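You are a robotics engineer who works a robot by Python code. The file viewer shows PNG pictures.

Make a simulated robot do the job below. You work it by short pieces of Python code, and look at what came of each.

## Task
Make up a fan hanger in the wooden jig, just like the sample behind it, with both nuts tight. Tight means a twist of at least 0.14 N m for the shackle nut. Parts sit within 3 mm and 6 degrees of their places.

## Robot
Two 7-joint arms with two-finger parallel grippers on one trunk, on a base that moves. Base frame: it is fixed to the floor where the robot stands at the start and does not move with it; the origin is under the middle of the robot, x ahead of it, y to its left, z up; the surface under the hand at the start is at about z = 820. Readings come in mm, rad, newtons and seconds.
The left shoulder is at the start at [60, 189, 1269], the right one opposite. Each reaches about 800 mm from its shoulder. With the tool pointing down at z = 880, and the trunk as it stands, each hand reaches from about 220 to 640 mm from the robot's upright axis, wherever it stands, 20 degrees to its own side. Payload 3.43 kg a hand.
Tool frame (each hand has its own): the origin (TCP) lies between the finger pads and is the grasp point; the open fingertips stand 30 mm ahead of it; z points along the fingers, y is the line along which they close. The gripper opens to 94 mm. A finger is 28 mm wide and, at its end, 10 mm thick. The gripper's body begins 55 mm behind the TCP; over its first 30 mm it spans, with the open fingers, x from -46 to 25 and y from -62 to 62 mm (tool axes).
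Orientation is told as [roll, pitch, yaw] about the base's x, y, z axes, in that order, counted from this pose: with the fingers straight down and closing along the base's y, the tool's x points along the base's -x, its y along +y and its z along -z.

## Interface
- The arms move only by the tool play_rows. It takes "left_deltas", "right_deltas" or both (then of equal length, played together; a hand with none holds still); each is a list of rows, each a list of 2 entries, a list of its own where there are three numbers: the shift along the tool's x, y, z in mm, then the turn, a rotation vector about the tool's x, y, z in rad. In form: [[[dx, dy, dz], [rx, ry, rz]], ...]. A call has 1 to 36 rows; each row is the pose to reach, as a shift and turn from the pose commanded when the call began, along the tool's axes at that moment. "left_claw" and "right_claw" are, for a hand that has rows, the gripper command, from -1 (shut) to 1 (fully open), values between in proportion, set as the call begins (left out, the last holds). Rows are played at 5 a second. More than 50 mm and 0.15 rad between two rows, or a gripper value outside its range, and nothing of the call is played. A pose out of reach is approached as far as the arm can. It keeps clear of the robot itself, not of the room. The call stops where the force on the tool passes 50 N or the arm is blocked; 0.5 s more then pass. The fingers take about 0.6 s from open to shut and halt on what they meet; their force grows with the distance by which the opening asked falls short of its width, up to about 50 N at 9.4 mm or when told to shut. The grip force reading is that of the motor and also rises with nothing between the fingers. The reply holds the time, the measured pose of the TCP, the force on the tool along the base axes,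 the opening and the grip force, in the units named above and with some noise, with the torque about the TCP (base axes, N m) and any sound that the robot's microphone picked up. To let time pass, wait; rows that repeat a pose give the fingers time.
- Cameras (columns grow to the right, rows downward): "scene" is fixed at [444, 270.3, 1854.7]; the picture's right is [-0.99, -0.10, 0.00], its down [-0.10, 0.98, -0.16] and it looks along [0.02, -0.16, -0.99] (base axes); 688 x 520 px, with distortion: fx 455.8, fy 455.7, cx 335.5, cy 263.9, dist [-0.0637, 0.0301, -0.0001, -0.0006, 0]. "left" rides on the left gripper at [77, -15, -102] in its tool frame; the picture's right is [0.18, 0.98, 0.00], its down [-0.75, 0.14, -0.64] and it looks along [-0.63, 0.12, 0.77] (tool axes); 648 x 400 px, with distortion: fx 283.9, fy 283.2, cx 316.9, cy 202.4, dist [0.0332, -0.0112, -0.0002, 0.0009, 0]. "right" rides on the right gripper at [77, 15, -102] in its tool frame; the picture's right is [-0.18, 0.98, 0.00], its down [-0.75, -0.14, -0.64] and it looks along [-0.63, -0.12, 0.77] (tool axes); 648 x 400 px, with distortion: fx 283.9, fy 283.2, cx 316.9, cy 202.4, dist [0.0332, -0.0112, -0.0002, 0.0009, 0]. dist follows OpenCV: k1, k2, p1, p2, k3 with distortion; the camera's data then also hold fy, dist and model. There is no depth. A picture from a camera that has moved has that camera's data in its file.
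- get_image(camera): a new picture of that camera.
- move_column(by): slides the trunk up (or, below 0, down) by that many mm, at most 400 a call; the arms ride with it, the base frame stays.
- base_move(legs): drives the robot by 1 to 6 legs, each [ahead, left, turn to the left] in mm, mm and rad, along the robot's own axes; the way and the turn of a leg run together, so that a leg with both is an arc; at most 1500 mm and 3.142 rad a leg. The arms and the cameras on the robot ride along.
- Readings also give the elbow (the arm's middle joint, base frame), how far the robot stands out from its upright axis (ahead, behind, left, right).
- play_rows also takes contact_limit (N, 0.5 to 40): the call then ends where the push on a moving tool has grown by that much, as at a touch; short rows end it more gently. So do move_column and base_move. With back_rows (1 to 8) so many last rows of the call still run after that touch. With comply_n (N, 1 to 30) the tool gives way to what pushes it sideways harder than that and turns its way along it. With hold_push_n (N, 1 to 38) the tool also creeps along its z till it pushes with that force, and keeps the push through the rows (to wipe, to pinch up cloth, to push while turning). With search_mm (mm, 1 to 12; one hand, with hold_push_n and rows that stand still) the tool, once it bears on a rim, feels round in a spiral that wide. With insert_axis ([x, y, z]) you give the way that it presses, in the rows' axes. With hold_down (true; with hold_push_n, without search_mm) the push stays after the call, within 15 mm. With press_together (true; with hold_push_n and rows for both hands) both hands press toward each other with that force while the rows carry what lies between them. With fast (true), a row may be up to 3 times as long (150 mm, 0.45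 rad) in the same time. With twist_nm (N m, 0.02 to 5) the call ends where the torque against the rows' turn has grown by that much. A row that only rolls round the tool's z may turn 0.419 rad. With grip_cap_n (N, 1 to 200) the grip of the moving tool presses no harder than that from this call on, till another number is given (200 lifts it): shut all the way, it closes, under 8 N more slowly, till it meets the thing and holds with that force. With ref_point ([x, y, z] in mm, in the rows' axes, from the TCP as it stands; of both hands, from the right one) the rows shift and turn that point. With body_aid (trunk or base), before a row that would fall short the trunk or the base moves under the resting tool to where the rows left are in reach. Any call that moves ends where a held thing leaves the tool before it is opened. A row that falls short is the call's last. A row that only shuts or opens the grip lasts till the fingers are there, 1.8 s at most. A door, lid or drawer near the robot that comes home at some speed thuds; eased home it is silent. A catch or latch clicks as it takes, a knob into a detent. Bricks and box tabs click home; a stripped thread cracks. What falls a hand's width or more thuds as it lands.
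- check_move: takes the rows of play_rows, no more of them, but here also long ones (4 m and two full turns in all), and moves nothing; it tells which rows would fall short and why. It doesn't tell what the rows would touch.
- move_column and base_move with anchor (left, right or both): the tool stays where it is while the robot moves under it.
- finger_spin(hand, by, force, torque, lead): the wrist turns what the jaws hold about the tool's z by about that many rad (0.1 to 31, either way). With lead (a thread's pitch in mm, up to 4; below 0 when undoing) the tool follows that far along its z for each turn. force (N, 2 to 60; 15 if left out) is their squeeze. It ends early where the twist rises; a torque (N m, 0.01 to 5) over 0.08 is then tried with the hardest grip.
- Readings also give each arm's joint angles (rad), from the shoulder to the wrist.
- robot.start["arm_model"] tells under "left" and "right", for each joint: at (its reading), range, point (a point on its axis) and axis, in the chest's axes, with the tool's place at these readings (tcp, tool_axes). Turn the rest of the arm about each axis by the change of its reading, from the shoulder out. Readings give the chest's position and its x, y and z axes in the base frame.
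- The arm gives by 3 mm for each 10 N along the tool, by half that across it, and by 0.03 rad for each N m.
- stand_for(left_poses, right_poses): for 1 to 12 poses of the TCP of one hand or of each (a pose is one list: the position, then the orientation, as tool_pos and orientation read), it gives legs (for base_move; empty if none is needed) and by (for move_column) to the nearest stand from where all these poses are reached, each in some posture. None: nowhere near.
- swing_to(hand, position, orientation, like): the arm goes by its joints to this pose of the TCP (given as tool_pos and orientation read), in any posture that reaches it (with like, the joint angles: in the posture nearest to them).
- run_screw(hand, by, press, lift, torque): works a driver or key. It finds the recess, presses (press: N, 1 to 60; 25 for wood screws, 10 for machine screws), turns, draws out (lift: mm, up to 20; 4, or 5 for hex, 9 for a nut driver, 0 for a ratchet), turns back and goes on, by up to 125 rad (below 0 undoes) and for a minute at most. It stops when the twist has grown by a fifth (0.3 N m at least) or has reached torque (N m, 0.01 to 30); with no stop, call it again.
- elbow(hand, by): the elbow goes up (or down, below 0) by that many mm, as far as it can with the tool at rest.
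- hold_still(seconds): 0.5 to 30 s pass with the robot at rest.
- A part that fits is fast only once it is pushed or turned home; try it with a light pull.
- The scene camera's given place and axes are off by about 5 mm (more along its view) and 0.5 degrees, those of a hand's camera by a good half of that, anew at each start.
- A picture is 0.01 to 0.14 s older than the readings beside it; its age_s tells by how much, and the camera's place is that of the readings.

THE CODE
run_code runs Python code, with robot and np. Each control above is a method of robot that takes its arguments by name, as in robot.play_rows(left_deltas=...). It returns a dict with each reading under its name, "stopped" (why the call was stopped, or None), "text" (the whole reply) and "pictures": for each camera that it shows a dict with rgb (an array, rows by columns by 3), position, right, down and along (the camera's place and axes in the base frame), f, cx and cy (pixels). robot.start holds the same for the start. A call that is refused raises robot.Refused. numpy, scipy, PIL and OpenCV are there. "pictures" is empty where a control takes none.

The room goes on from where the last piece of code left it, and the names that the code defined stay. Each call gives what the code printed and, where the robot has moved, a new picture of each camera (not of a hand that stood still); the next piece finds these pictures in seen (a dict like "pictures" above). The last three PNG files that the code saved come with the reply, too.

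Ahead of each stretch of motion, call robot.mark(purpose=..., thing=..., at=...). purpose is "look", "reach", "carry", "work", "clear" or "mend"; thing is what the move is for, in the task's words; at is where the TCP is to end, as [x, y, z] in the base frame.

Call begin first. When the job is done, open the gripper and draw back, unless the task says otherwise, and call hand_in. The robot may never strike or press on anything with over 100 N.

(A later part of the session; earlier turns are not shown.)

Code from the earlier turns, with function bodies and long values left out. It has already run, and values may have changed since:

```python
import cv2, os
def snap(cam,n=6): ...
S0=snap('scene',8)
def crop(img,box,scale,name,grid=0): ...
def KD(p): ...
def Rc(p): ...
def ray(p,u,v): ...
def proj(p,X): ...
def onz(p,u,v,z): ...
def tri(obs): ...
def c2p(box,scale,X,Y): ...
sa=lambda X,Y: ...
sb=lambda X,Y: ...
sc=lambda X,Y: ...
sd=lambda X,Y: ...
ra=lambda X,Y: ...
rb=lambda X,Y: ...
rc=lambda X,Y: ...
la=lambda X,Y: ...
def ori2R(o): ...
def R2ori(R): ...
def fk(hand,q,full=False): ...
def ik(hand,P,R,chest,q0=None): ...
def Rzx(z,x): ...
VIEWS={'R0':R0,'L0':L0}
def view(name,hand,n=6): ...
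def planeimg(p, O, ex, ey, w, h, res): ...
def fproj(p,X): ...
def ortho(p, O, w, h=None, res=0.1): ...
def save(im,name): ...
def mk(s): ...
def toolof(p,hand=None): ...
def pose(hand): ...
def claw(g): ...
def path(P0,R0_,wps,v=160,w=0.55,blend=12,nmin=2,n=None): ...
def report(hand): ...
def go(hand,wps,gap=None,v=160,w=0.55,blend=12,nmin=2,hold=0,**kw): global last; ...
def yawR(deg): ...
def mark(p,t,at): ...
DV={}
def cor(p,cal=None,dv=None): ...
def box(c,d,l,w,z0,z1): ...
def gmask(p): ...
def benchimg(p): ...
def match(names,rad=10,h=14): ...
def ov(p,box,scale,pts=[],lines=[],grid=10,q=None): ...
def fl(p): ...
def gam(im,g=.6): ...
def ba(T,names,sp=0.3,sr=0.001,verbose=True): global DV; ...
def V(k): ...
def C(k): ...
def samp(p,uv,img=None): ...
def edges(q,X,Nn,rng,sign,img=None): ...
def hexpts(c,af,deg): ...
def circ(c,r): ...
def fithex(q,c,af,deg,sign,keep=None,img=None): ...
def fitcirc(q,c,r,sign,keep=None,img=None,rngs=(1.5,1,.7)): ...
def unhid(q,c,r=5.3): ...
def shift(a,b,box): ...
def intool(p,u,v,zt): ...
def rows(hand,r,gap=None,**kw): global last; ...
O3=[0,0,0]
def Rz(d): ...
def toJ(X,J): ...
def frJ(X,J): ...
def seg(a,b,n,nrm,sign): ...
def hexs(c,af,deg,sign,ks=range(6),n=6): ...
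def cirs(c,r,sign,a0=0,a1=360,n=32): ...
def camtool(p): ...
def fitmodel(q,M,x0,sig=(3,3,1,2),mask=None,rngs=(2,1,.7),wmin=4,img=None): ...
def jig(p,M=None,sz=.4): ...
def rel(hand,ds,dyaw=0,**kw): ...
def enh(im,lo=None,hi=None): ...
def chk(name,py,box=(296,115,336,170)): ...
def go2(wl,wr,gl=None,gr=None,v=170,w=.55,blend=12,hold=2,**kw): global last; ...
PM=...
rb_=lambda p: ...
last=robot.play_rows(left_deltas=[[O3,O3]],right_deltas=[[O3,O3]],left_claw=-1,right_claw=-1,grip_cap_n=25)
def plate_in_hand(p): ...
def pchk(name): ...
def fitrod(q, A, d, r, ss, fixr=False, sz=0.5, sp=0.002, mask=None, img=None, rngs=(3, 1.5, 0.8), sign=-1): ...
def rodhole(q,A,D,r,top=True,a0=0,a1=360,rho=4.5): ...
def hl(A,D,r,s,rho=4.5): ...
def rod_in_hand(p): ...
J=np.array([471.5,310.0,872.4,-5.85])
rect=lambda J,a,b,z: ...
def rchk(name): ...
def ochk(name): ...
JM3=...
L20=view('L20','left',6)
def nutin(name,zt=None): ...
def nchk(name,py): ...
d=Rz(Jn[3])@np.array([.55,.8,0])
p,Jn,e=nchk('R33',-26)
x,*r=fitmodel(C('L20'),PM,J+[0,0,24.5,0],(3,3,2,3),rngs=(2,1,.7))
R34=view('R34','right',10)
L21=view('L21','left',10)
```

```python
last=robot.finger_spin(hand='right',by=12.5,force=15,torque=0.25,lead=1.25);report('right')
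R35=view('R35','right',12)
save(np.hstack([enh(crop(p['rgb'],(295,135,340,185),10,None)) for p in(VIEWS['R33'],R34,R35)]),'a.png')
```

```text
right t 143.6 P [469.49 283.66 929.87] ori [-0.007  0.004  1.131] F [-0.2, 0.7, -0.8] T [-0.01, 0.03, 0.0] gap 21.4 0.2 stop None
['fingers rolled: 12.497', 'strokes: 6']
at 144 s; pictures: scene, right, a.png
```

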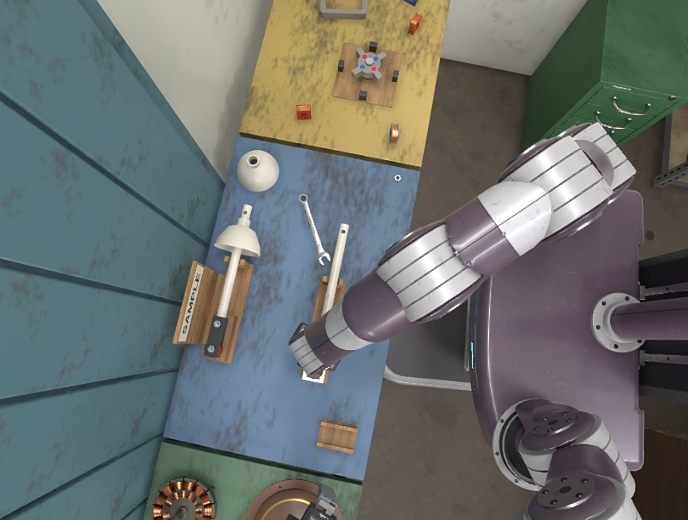

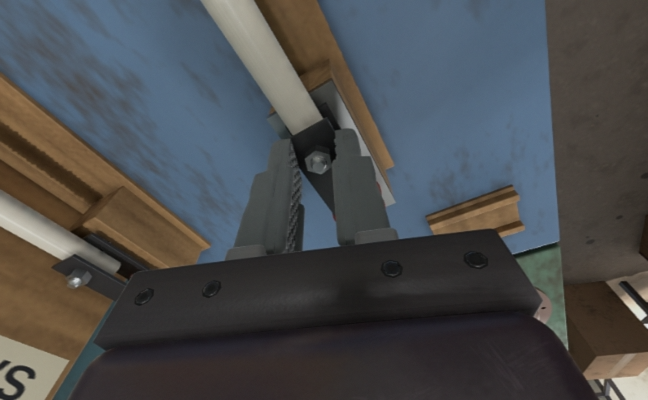

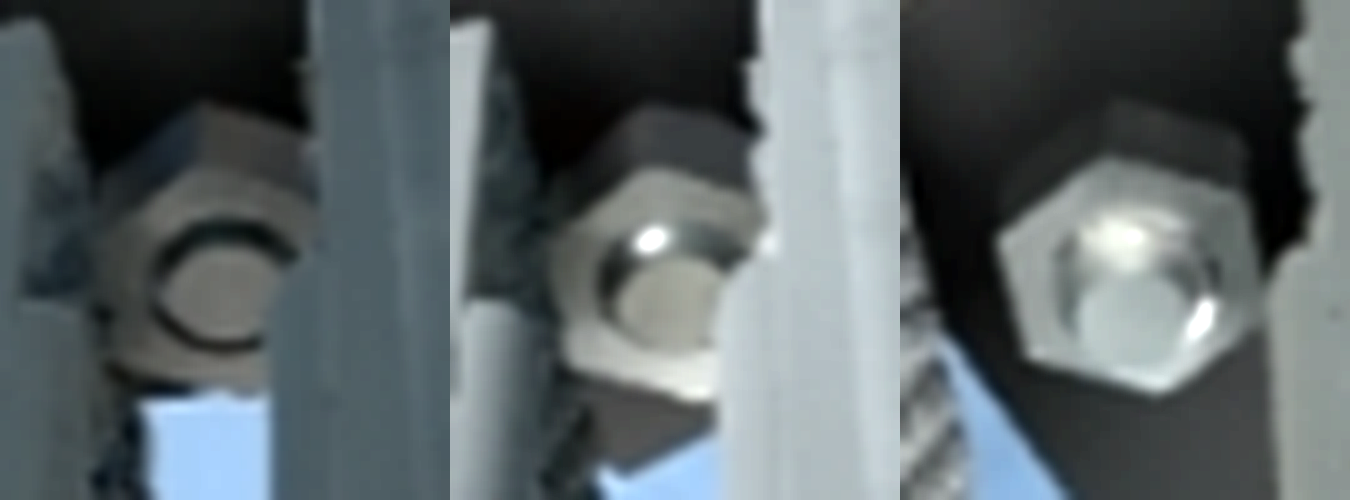

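```python
last=robot.finger_spin(hand='right',by=18.8,force=15,torque=0.25,lead=1.25);report('right')
R36=view('R36','right',12);L22=view('L22','left',10)
save(np.hstack([enh(crop(p['rgb'],(295,135,340,185),10,None)) for p in(R35,R36)]),'a.png');crop(L22['rgb'],(0,120,130,230),8,'b.png')
```

```text
right t 168.0 P [468.77 285.26 930.27] ori [-0.006 -0.014 -0.61 ] F [0.6, 0.1, 0.3] T [0.03, 0.01, -0.01] gap 21.3 0.0 stop the twist at the wrist rose to the torque asked for
['fingers rolled: 8.029', 'strokes: 5', 'stopped: the twist at the wrist rose to the torque asked for']
at 168 s; pictures: scene, right, a.png, b.png
```

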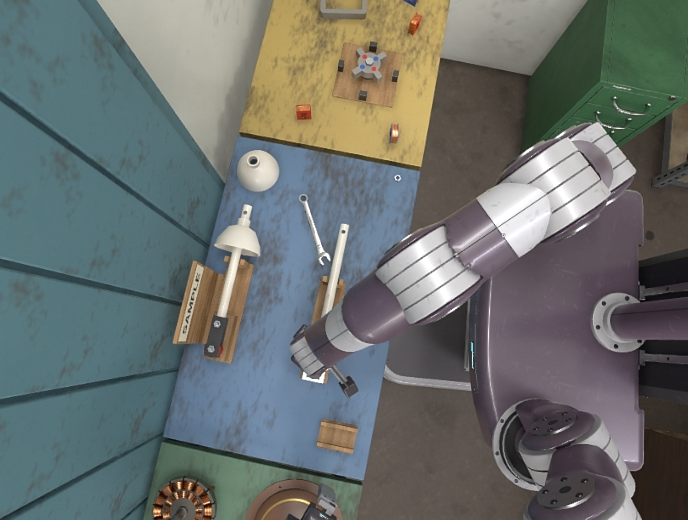

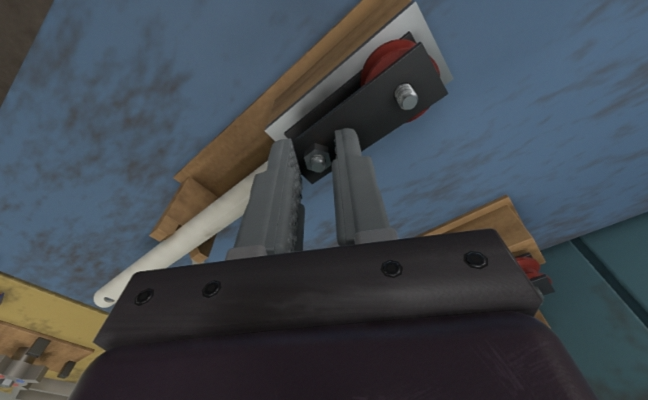

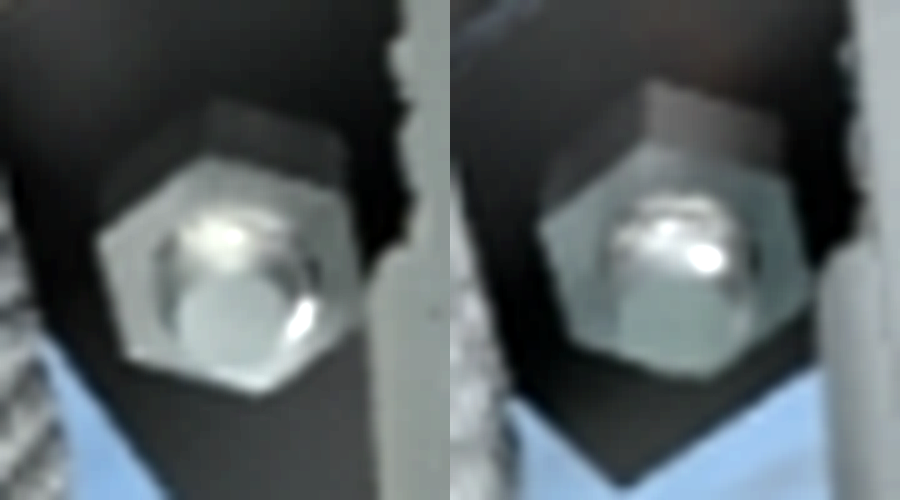

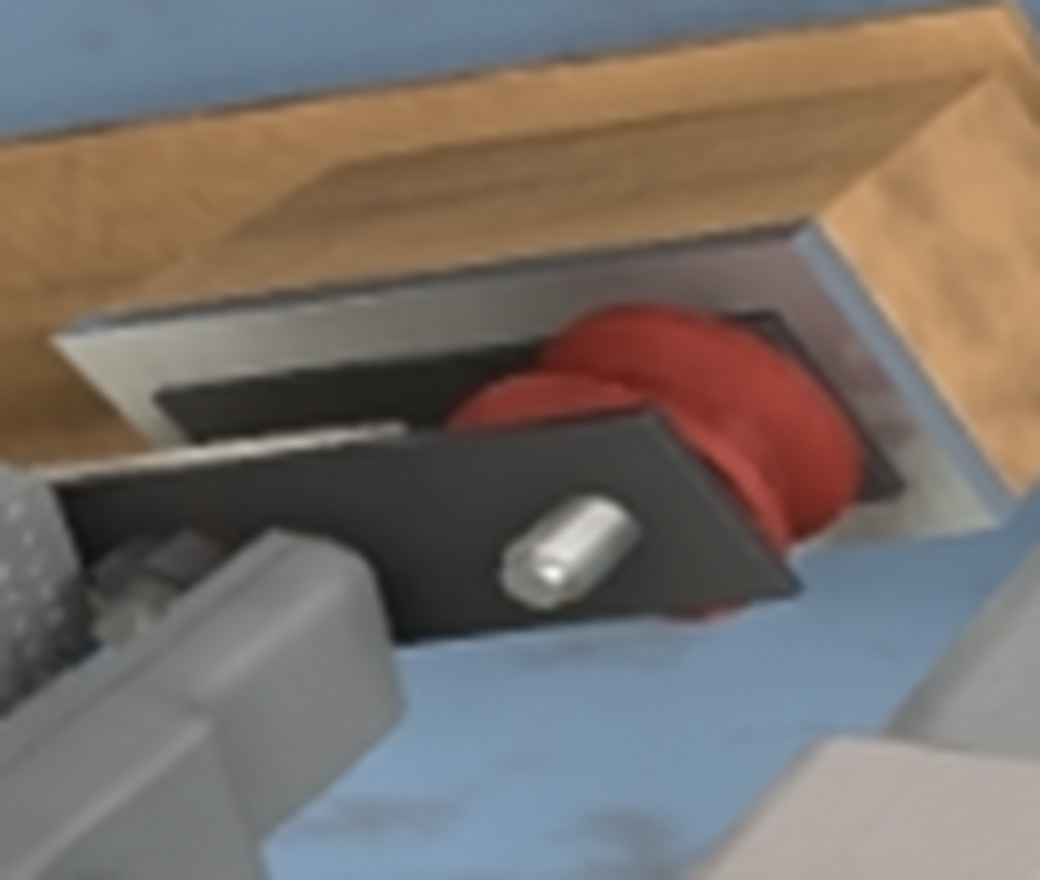

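```python
t=[]
for k in('S0','R0','R1','R11'):
    im=planeimg(V(k) if k in DV else C(k),[380,-140,819.3],[0,1,0],[1,0,0],100,200,.3);cv2.line(im,(167,0),(167,666),(255,0,0),1);t.append(im)
save(np.hstack(t),'a.png')
S1=snap('scene',4);S1['hand']='scene';save(np.hstack([crop(p['rgb'],(290,210,370,400),5,None) for p in(S0,S1)]),'b.png')
x,*r=fitmodel(C('R36'),[seg([-22.1,-46,0],[-22.1,46,0],24,[-1,0,0],-1),seg([-21,50.1,0],[21,50.1,0],12,[0,1,0],-1),seg([-21,-50.1,0],[-17,-50.1,0],4,[0,-1,0],-1)],J,(3,3,1,2),None,rngs=(3,1.5,.7));print(x,r)
A,D,rr,*res=fitrod(C('R36'),frJ([0,-26,12.3],x),Rz(-6.5)[:,1],9.5,np.linspace(-240,-70,40),fixr=True,sz=.3,sp=.002,mask=gmask(R36),rngs=(4,2,1));print(toJ(A,x),-np.degrees(np.arctan2(D[0],D[1])),res)
```

```text
[471.635 310.867 872.474  -5.959] [0.025, 40]
[ -0.093 -25.999  12.375] -6.184395949483034 [0.047, 39]
at 168 s; pictures: a.png, b.png
```

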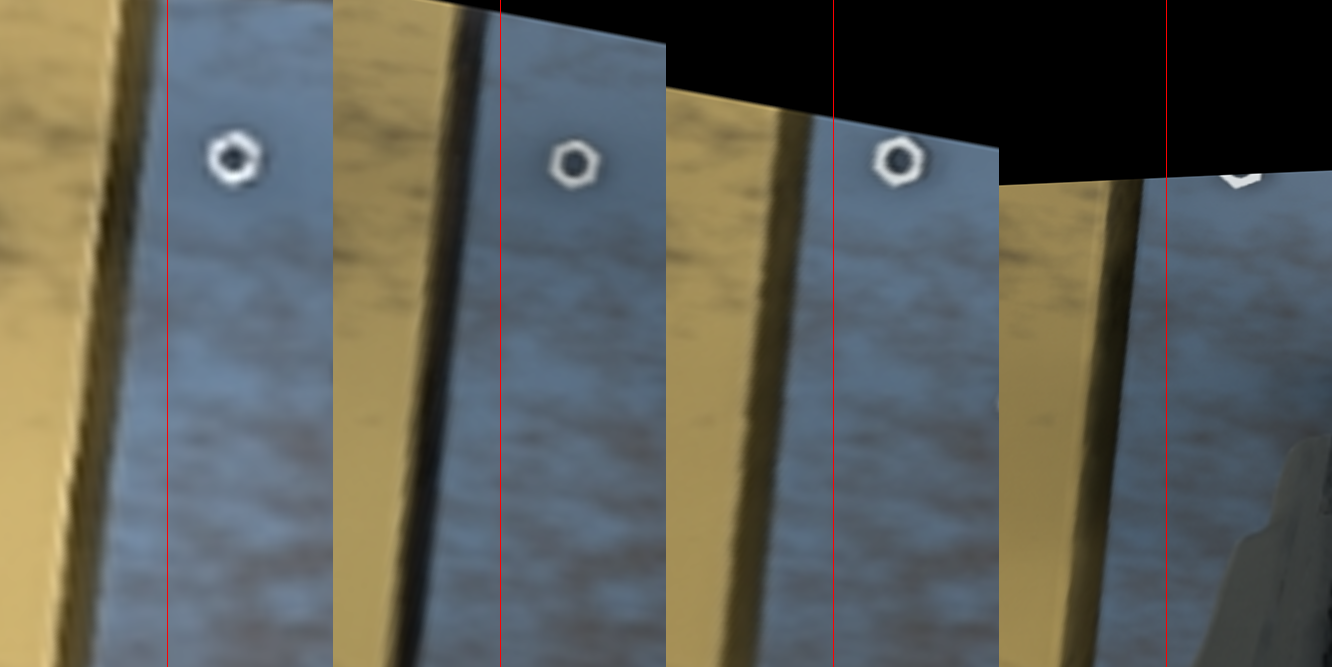

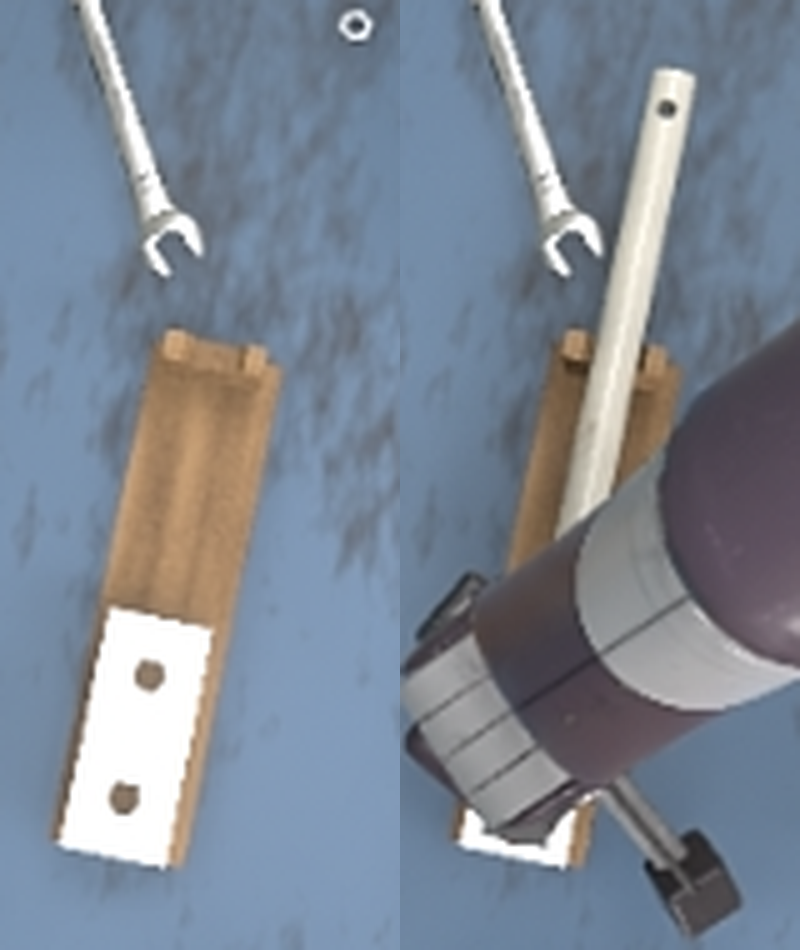

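```python
mark('reach','second nut',[328,-117.4,851])
P,R=pose('right')
go('right',[(P+[0,0,34],yawR(-33)),([335,-95,940],yawR(46)),([328,-117.4,905],yawR(48.7)),([328,-117.4,868],yawR(48.7))],gap=26,v=175,blend=10,hold=3)
R37=view('R37','right',12)
h=fithex(C('R37'),onz(C('R37'),*fproj(C('R37'),[328,-117.4,826]),826),13,-11.3,0);print(h)
save(gam(ov(R37,(280,110,360,185),9,[],[hexpts(np.r_[h[0][:2],826],13,h[0][3])]),.7),'a.png')
```

```text
right t 172.7 P [ 332.31 -116.73  866.99] ori [ 0.004 -0.001  0.851] F [-0.1, -0.2, -0.3] T [0.02, -0.02, 0.0] gap 26.3 0.0 stop None
["right joints allow a turn about the tool's z of: [6.283, -4.363]"]
(array([ 327.988, -116.907,   12.981,  -11.174]), 0.051, 42)
at 173 s; pictures: scene, right, a.png
```

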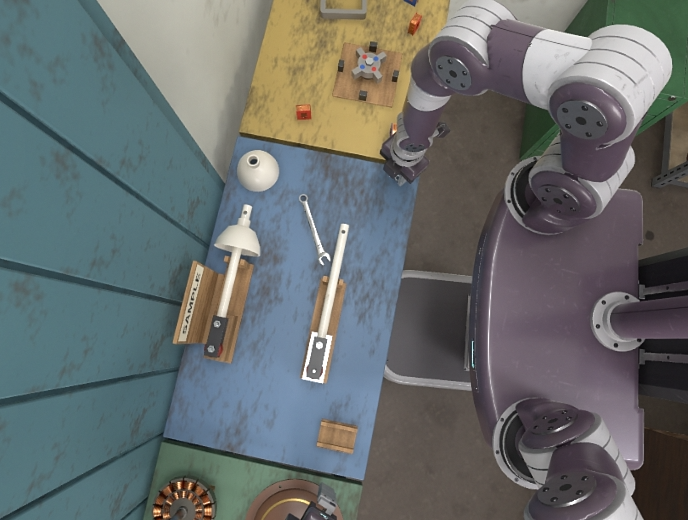

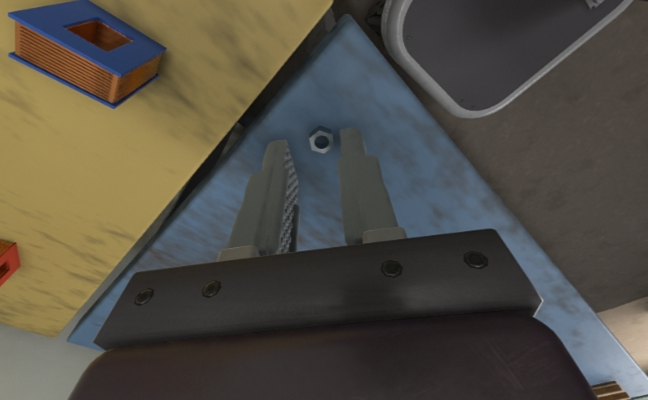

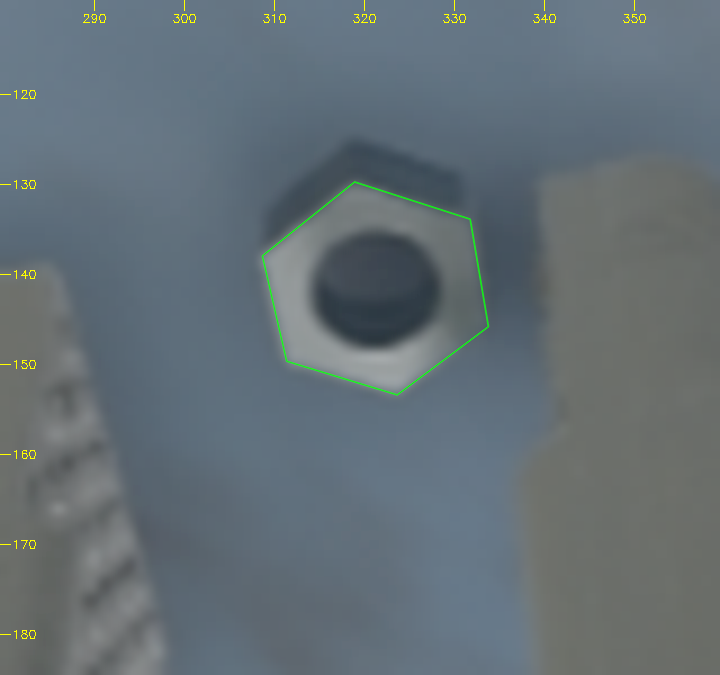

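```python
go('right',[([328.6,-116.9,857],ori2R([.002,0,np.radians(48.8)])),([328.6,-116.9,850.8],ori2R([.002,0,np.radians(48.8)]))],gap=22,v=22,blend=2,hold=3,contact_limit=4)
R38=nutin('R38')
```

```text
right t 174.3 P [ 326.78 -117.71  851.25] ori [0.002 0.    0.852] F [-0.4, 0.7, 1.1] T [0.04, 0.02, 0.0] gap 22.3 0.0 stop None
["right joints allow a turn about the tool's z of: [6.283, -4.363]"]
zt 25.25 (array([ 1.498, -0.35 , 13.503,  5.842]), 0.189, 33) (array([-0.532, -0.564,  3.203]), 0.265, 48)
at 174 s; pictures: scene, right, a.png
```

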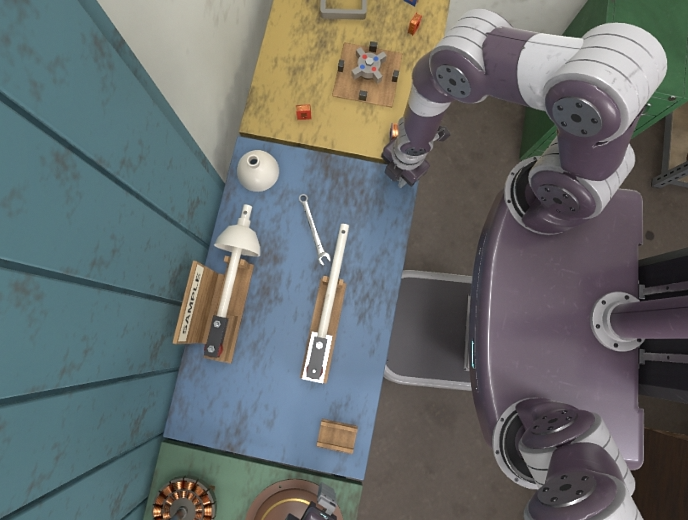

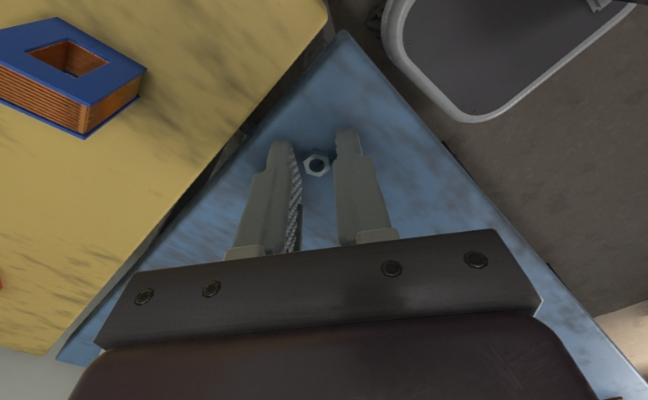

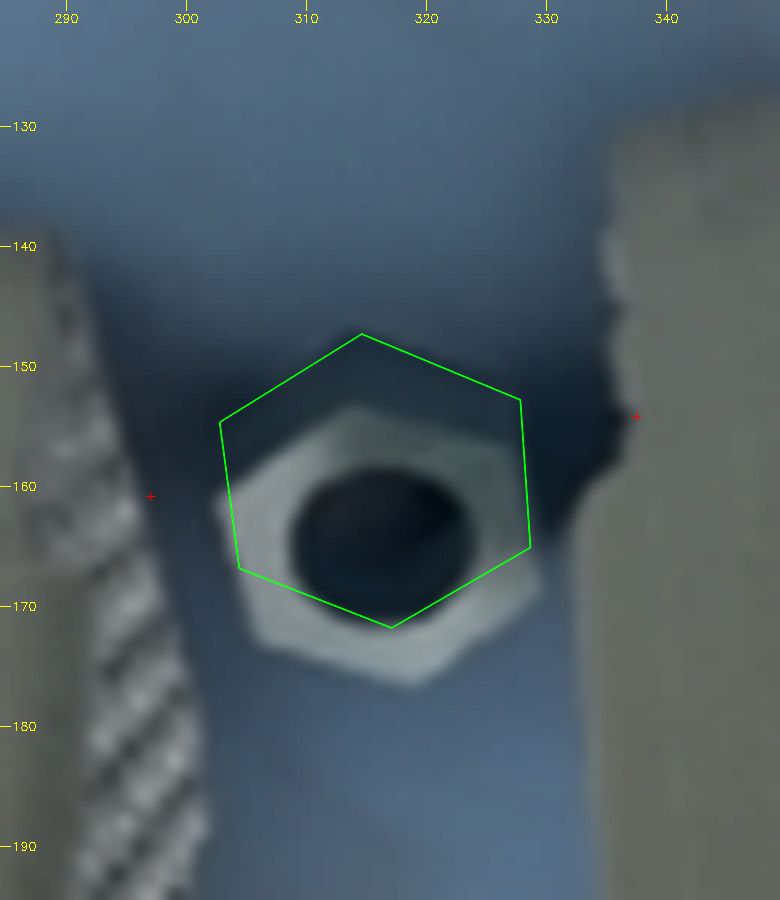

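```python
def nutin(name,zt=None):
    p=view(name,'right',14) if name not in VIEWS else VIEWS[name];P,R=toolof(p);zt=zt or P[2]-826;q=camtool(p)
    f=fitcirc(q,np.array([-.8,0,zt]),4.1,1,rngs=(2.2,1.2,.7));h=fithex(q,np.r_[f[0][:2],zt],13,0,-1,keep=lambda X:X[:,1]<5.5)
    print('zt',round(zt,2),h,f);l,pt=fl(p);save(enh(ov(p,(285,120,350,195),12,pt,[P+hexpts(np.r_[h[0][:2],zt],13,h[0][3])@R.T]),10,170),'a.png');return f[0]
c=nutin('R38')
rows('right',[[[c[0]*.75,c[1]*.75,0],O3]]*4)
c=nutin('R39')
```

```text
zt 25.25 (array([-1.767, -0.737, 13.117, -0.492]), 0.051, 35) (array([-1.724, -0.743,  4.186]), 0.047, 48)
right t 175.2 P [ 326.87 -118.4   850.34] ori [0.002 0.    0.852] F [0.3, -0.2, 0.9] T [0.01, -0.05, -0.04] gap 22.3 0.0 stop None
["right joints allow a turn about the tool's z of: [6.283, -4.363]"]
zt 24.34 (array([-0.3  ,  0.029, 12.955, -0.249]), 0.046, 35) (array([-0.238,  0.081,  4.166]), 0.056, 48)
at 175 s; pictures: scene, a.png
```

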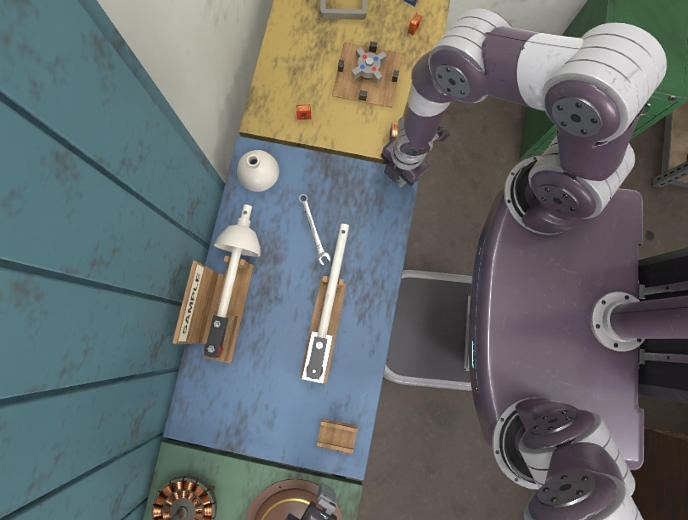

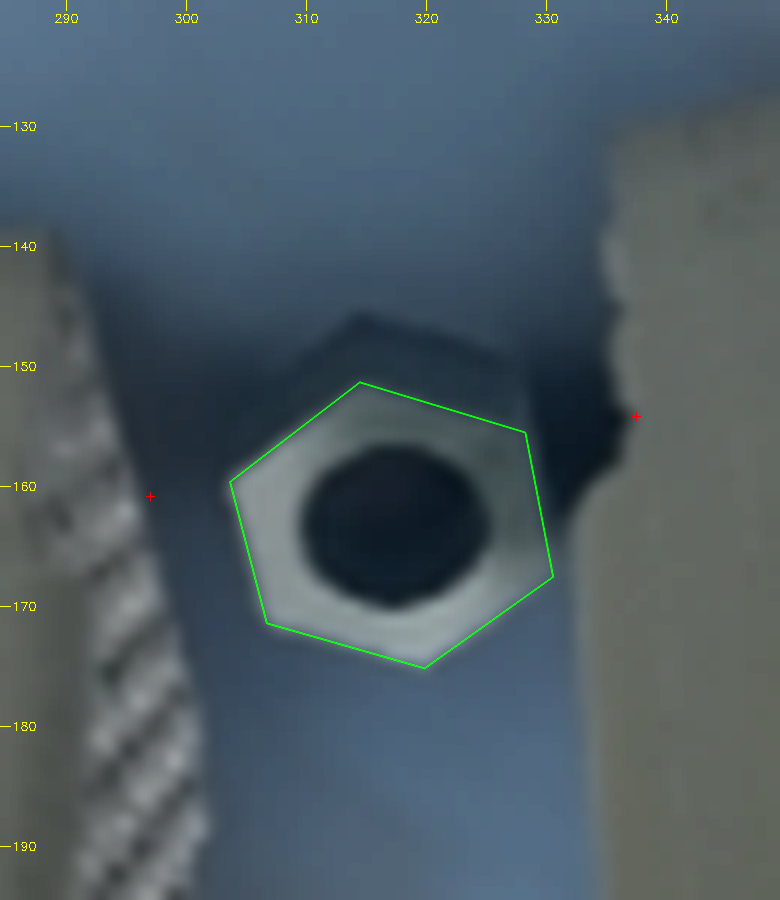

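```python
rows('right',[[O3,O3]],gap=0,grip_cap_n=25)
assert 11<last['right_finger_gap']<13.5
c=nutin('R40',24.7);HN=np.array([c[0],0,31.2])
Rt=yawR(174.1);tg=frJ([0,26,37.3+7],J)-Rt@HN
mark('carry','second nut',tg-[0,0,15])
P,R=pose('right')
go('right',[(P+[0,0,40],yawR(52)),(P+[22,75,112],yawR(78)),(tg+[-1,-10,20],yawR(171)),(tg,Rt)],v=160,w=.55,blend=10,hold=3)
p,Jn,e=nchk('R41',26)
```

```text
right t 176.3 P [ 327.71 -117.16  849.77] ori [-0.    -0.002  0.851] F [-0.2, -0.9, 0.1] T [0.01, -0.02, 0.01] gap 12.4 24.3 stop None
["right joints allow a turn about the tool's z of: [6.283, -4.363]"]
zt 24.7 (array([-0.827,  0.025, 12.844,  0.535]), 0.062, 34) (array([-0.833,  0.078,  4.127]), 0.059, 48)
right t 183.3 P [474.07 336.25 949.32] ori [0.004 0.    3.043] F [0.2, -0.8, 1.0] T [0.01, 0.02, -0.02] gap 12.4 24.2 stop None
["right joints allow a turn about the tool's z of: [5.236, -0.698]"]
jig [472.338 309.895 872.885  -5.846] 0.044 40
nut in jig [-1.793  0.247 45.237]
at 183 s; pictures: scene, right, a.png
```

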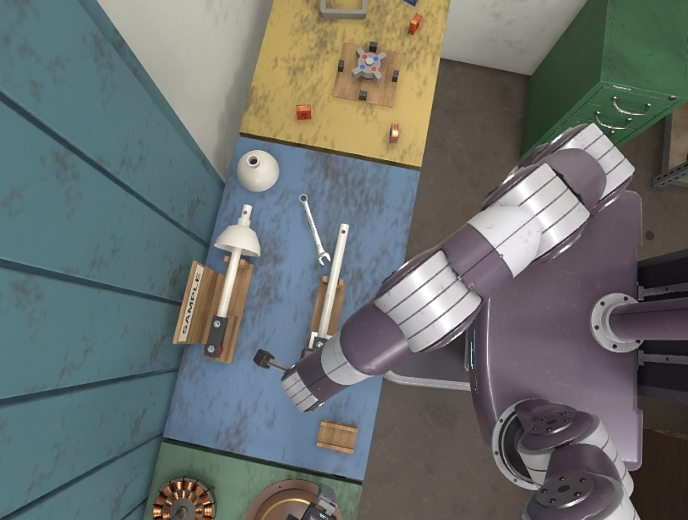

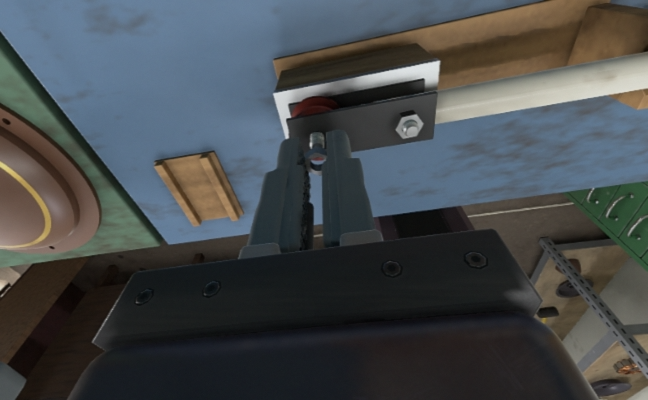

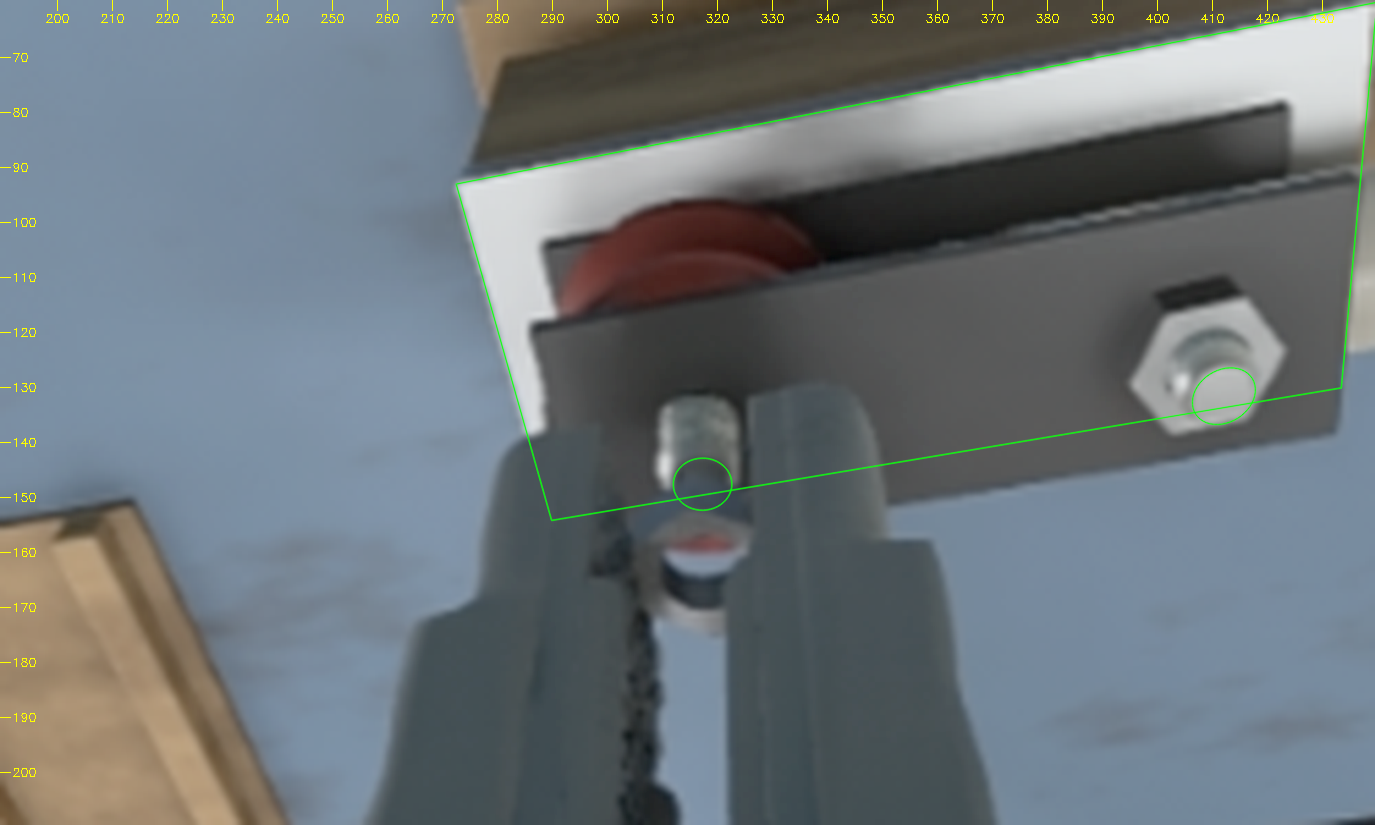

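```python
HN=np.array([-.7,0,31.0])
d=Rz(Jn[3])@np.array([1.45,0,0]);h=6
rel('right',[d*s+[0,0,-h*t] for s,t in[(.5,.3),(.9,.7),(1,.95),(1,1),(1,1),(1,1)]],contact_limit=3)
p,Jn,e=nchk('R42',26)
```

```text
right t 184.7 P [474.59 335.94 941.98] ori [0.005 0.001 3.043] F [0.0, -0.4, 0.0] T [-0.03, -0.01, -0.01] gap 12.4 23.9 stop None
["right joints allow a turn about the tool's z of: [5.236, -0.698]"]
jig [471.772 310.545 872.446  -5.871] 0.053 40
nut in jig [-0.475 -0.617 38.535]
at 185 s; pictures: scene, right, a.png
```

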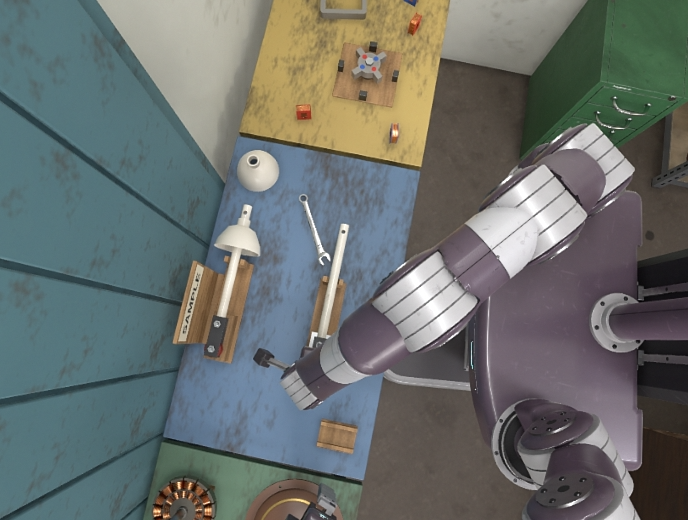

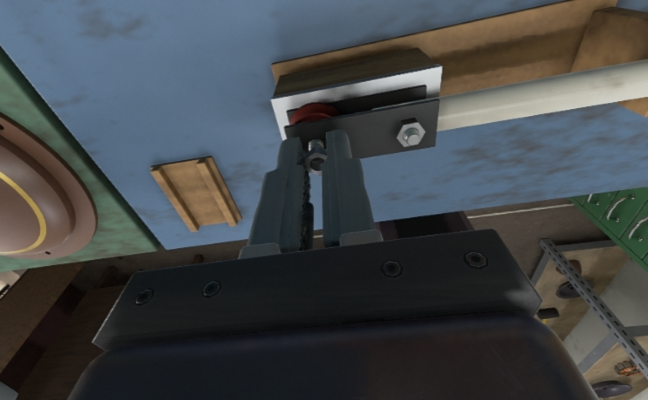

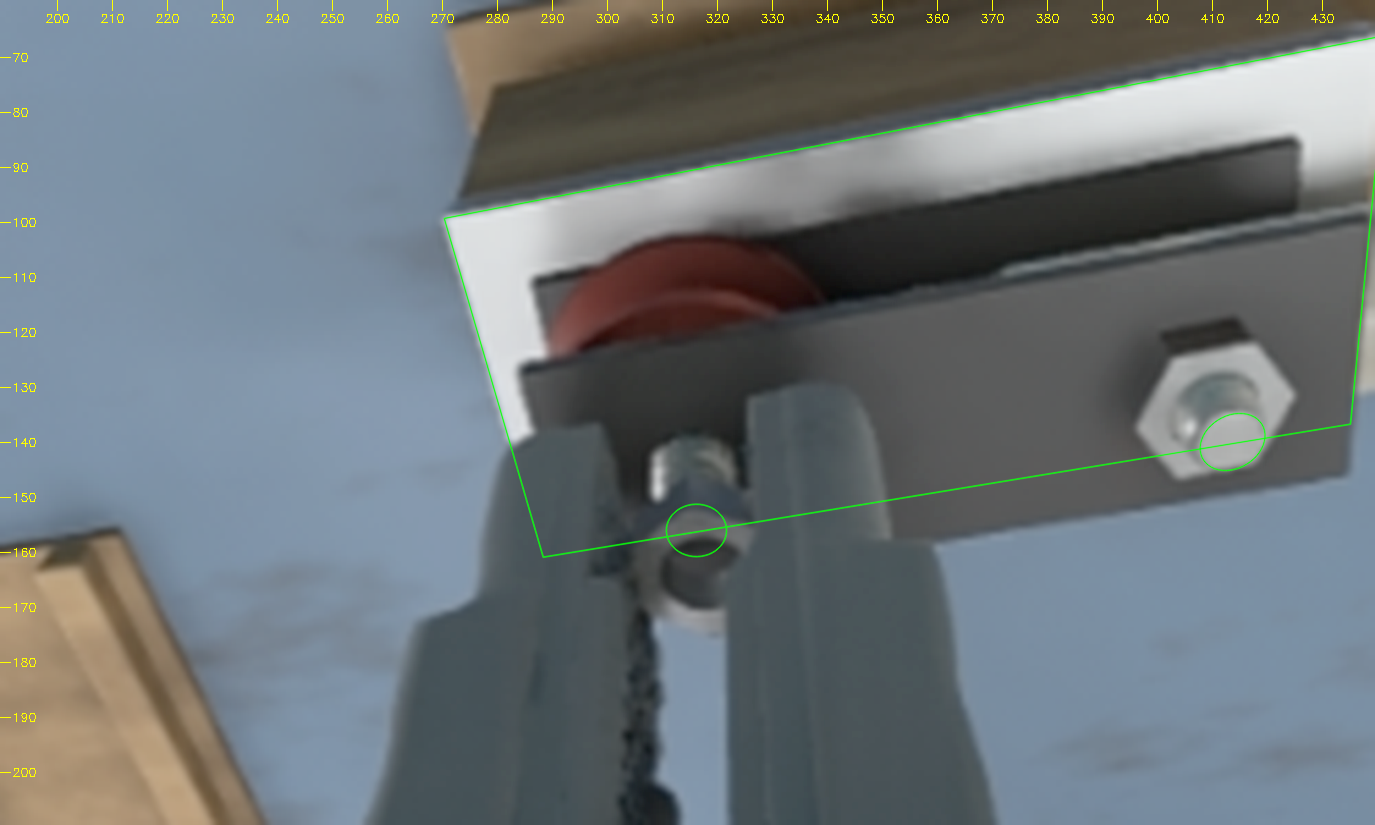

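```python
d=Rz(Jn[3])@np.array([.5,.6,0])
rel('right',[d+[0,0,-z] for z in(.3,.9,1.7,2.7,3.9,5.2,6.5,7.6,8.5,9.3,10.1,10.9,11.7)],contact_limit=3)
p,Jn,e=nchk('R43',26)
```

```text
right t 187.5 P [474.25 336.74 934.76] ori [0.004 0.001 3.043] F [-0.4, 0.9, 0.6] T [0.01, 0.01, 0.01] gap 12.4 24.0 stop stopped in row 12 (right hand): the force on the tool changed by as much as was asked; the commanded pose now lies on the row's line, as far along as the tool got
["right joints allow a turn about the tool's z of: [5.236, -0.698]", "stopped in row 12 (right hand): the force on the tool changed by as much as was asked; the commanded pose now lies on the row's line, as far along as the tool got"]
jig [471.099 310.845 872.996  -5.858] 0.051 40
nut in jig [-0.174 -0.059 30.76 ]
at 188 s; pictures: scene, right, a.png
```

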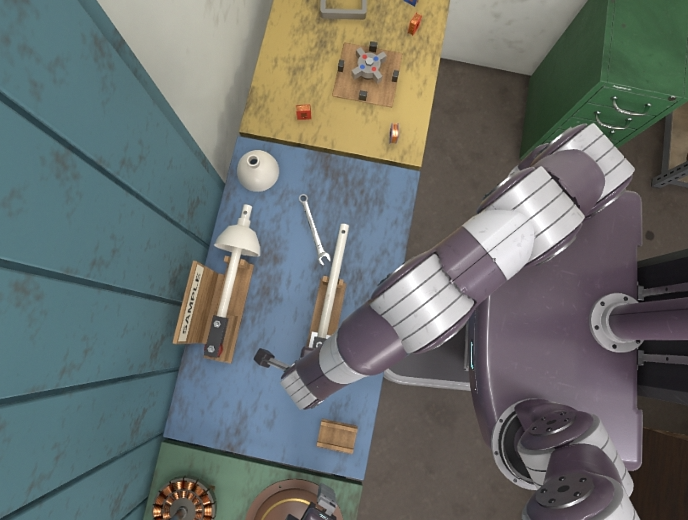

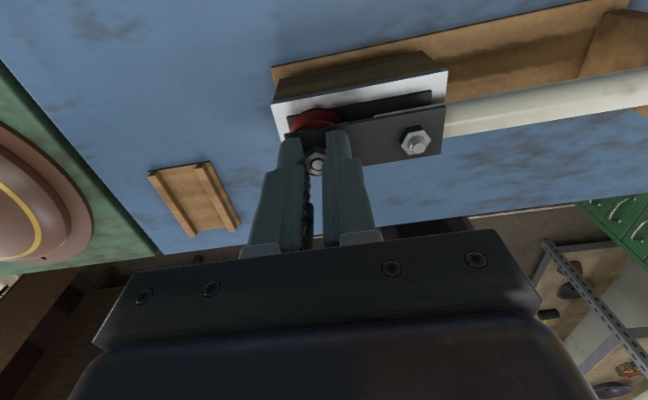

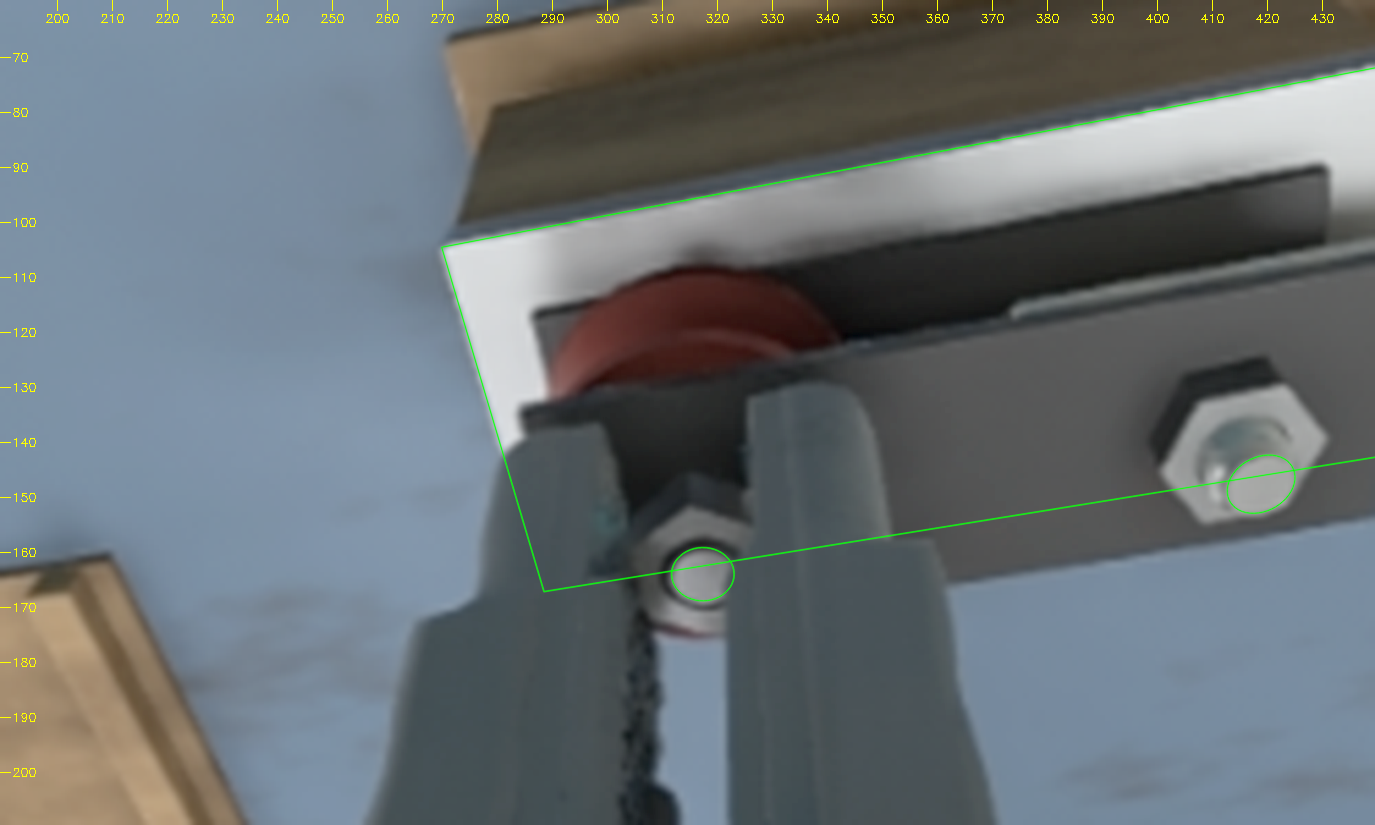

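```python
mark('work','second nut',[474,336.5,929])
rows('right',[[[-.45,0,0],[0,0,a]] for a in np.r_[.14,.45,np.linspace(.83,4.95,12),5.1]],hold_push_n=3,twist_nm=0.12)
R44=view('R44','right',10)
if last['stopped'] is None:
    last=robot.finger_spin(hand='right',by=27,force=15,torque=0.25,lead=1.25);report('right')
R45=view('R45','right',12);L23=view('L23','left',10)
save(np.hstack([enh(crop(p['rgb'],(295,135,340,185),10,None)) for p in(R44,R45,R36)]),'a.png');crop(L23['rgb'],(0,120,130,230),8,'b.png')
```

```text
right t 190.9 P [474.91 336.5  933.12] ori [-0.001 -0.001 -2.061] F [-1.8, 3.0, 2.7] T [0.14, 0.04, 0.0] gap 12.4 24.4 stop None
["right joints allow a turn about the tool's z of: [0.175, -5.76]"]
right t 260.2 P [473.94 336.93 929.98] ori [ 0.004 -0.003  2.5  ] F [-0.1, -0.7, 0.1] T [-0.01, 0.01, 0.02] gap 21.0 0.1 stop the twist at the wrist rose to the torque asked for
['fingers rolled: 22.637', 'strokes: 12', 'stopped: the twist at the wrist rose to the torque asked for']
at 260 s; pictures: scene, right, a.png, b.png
```

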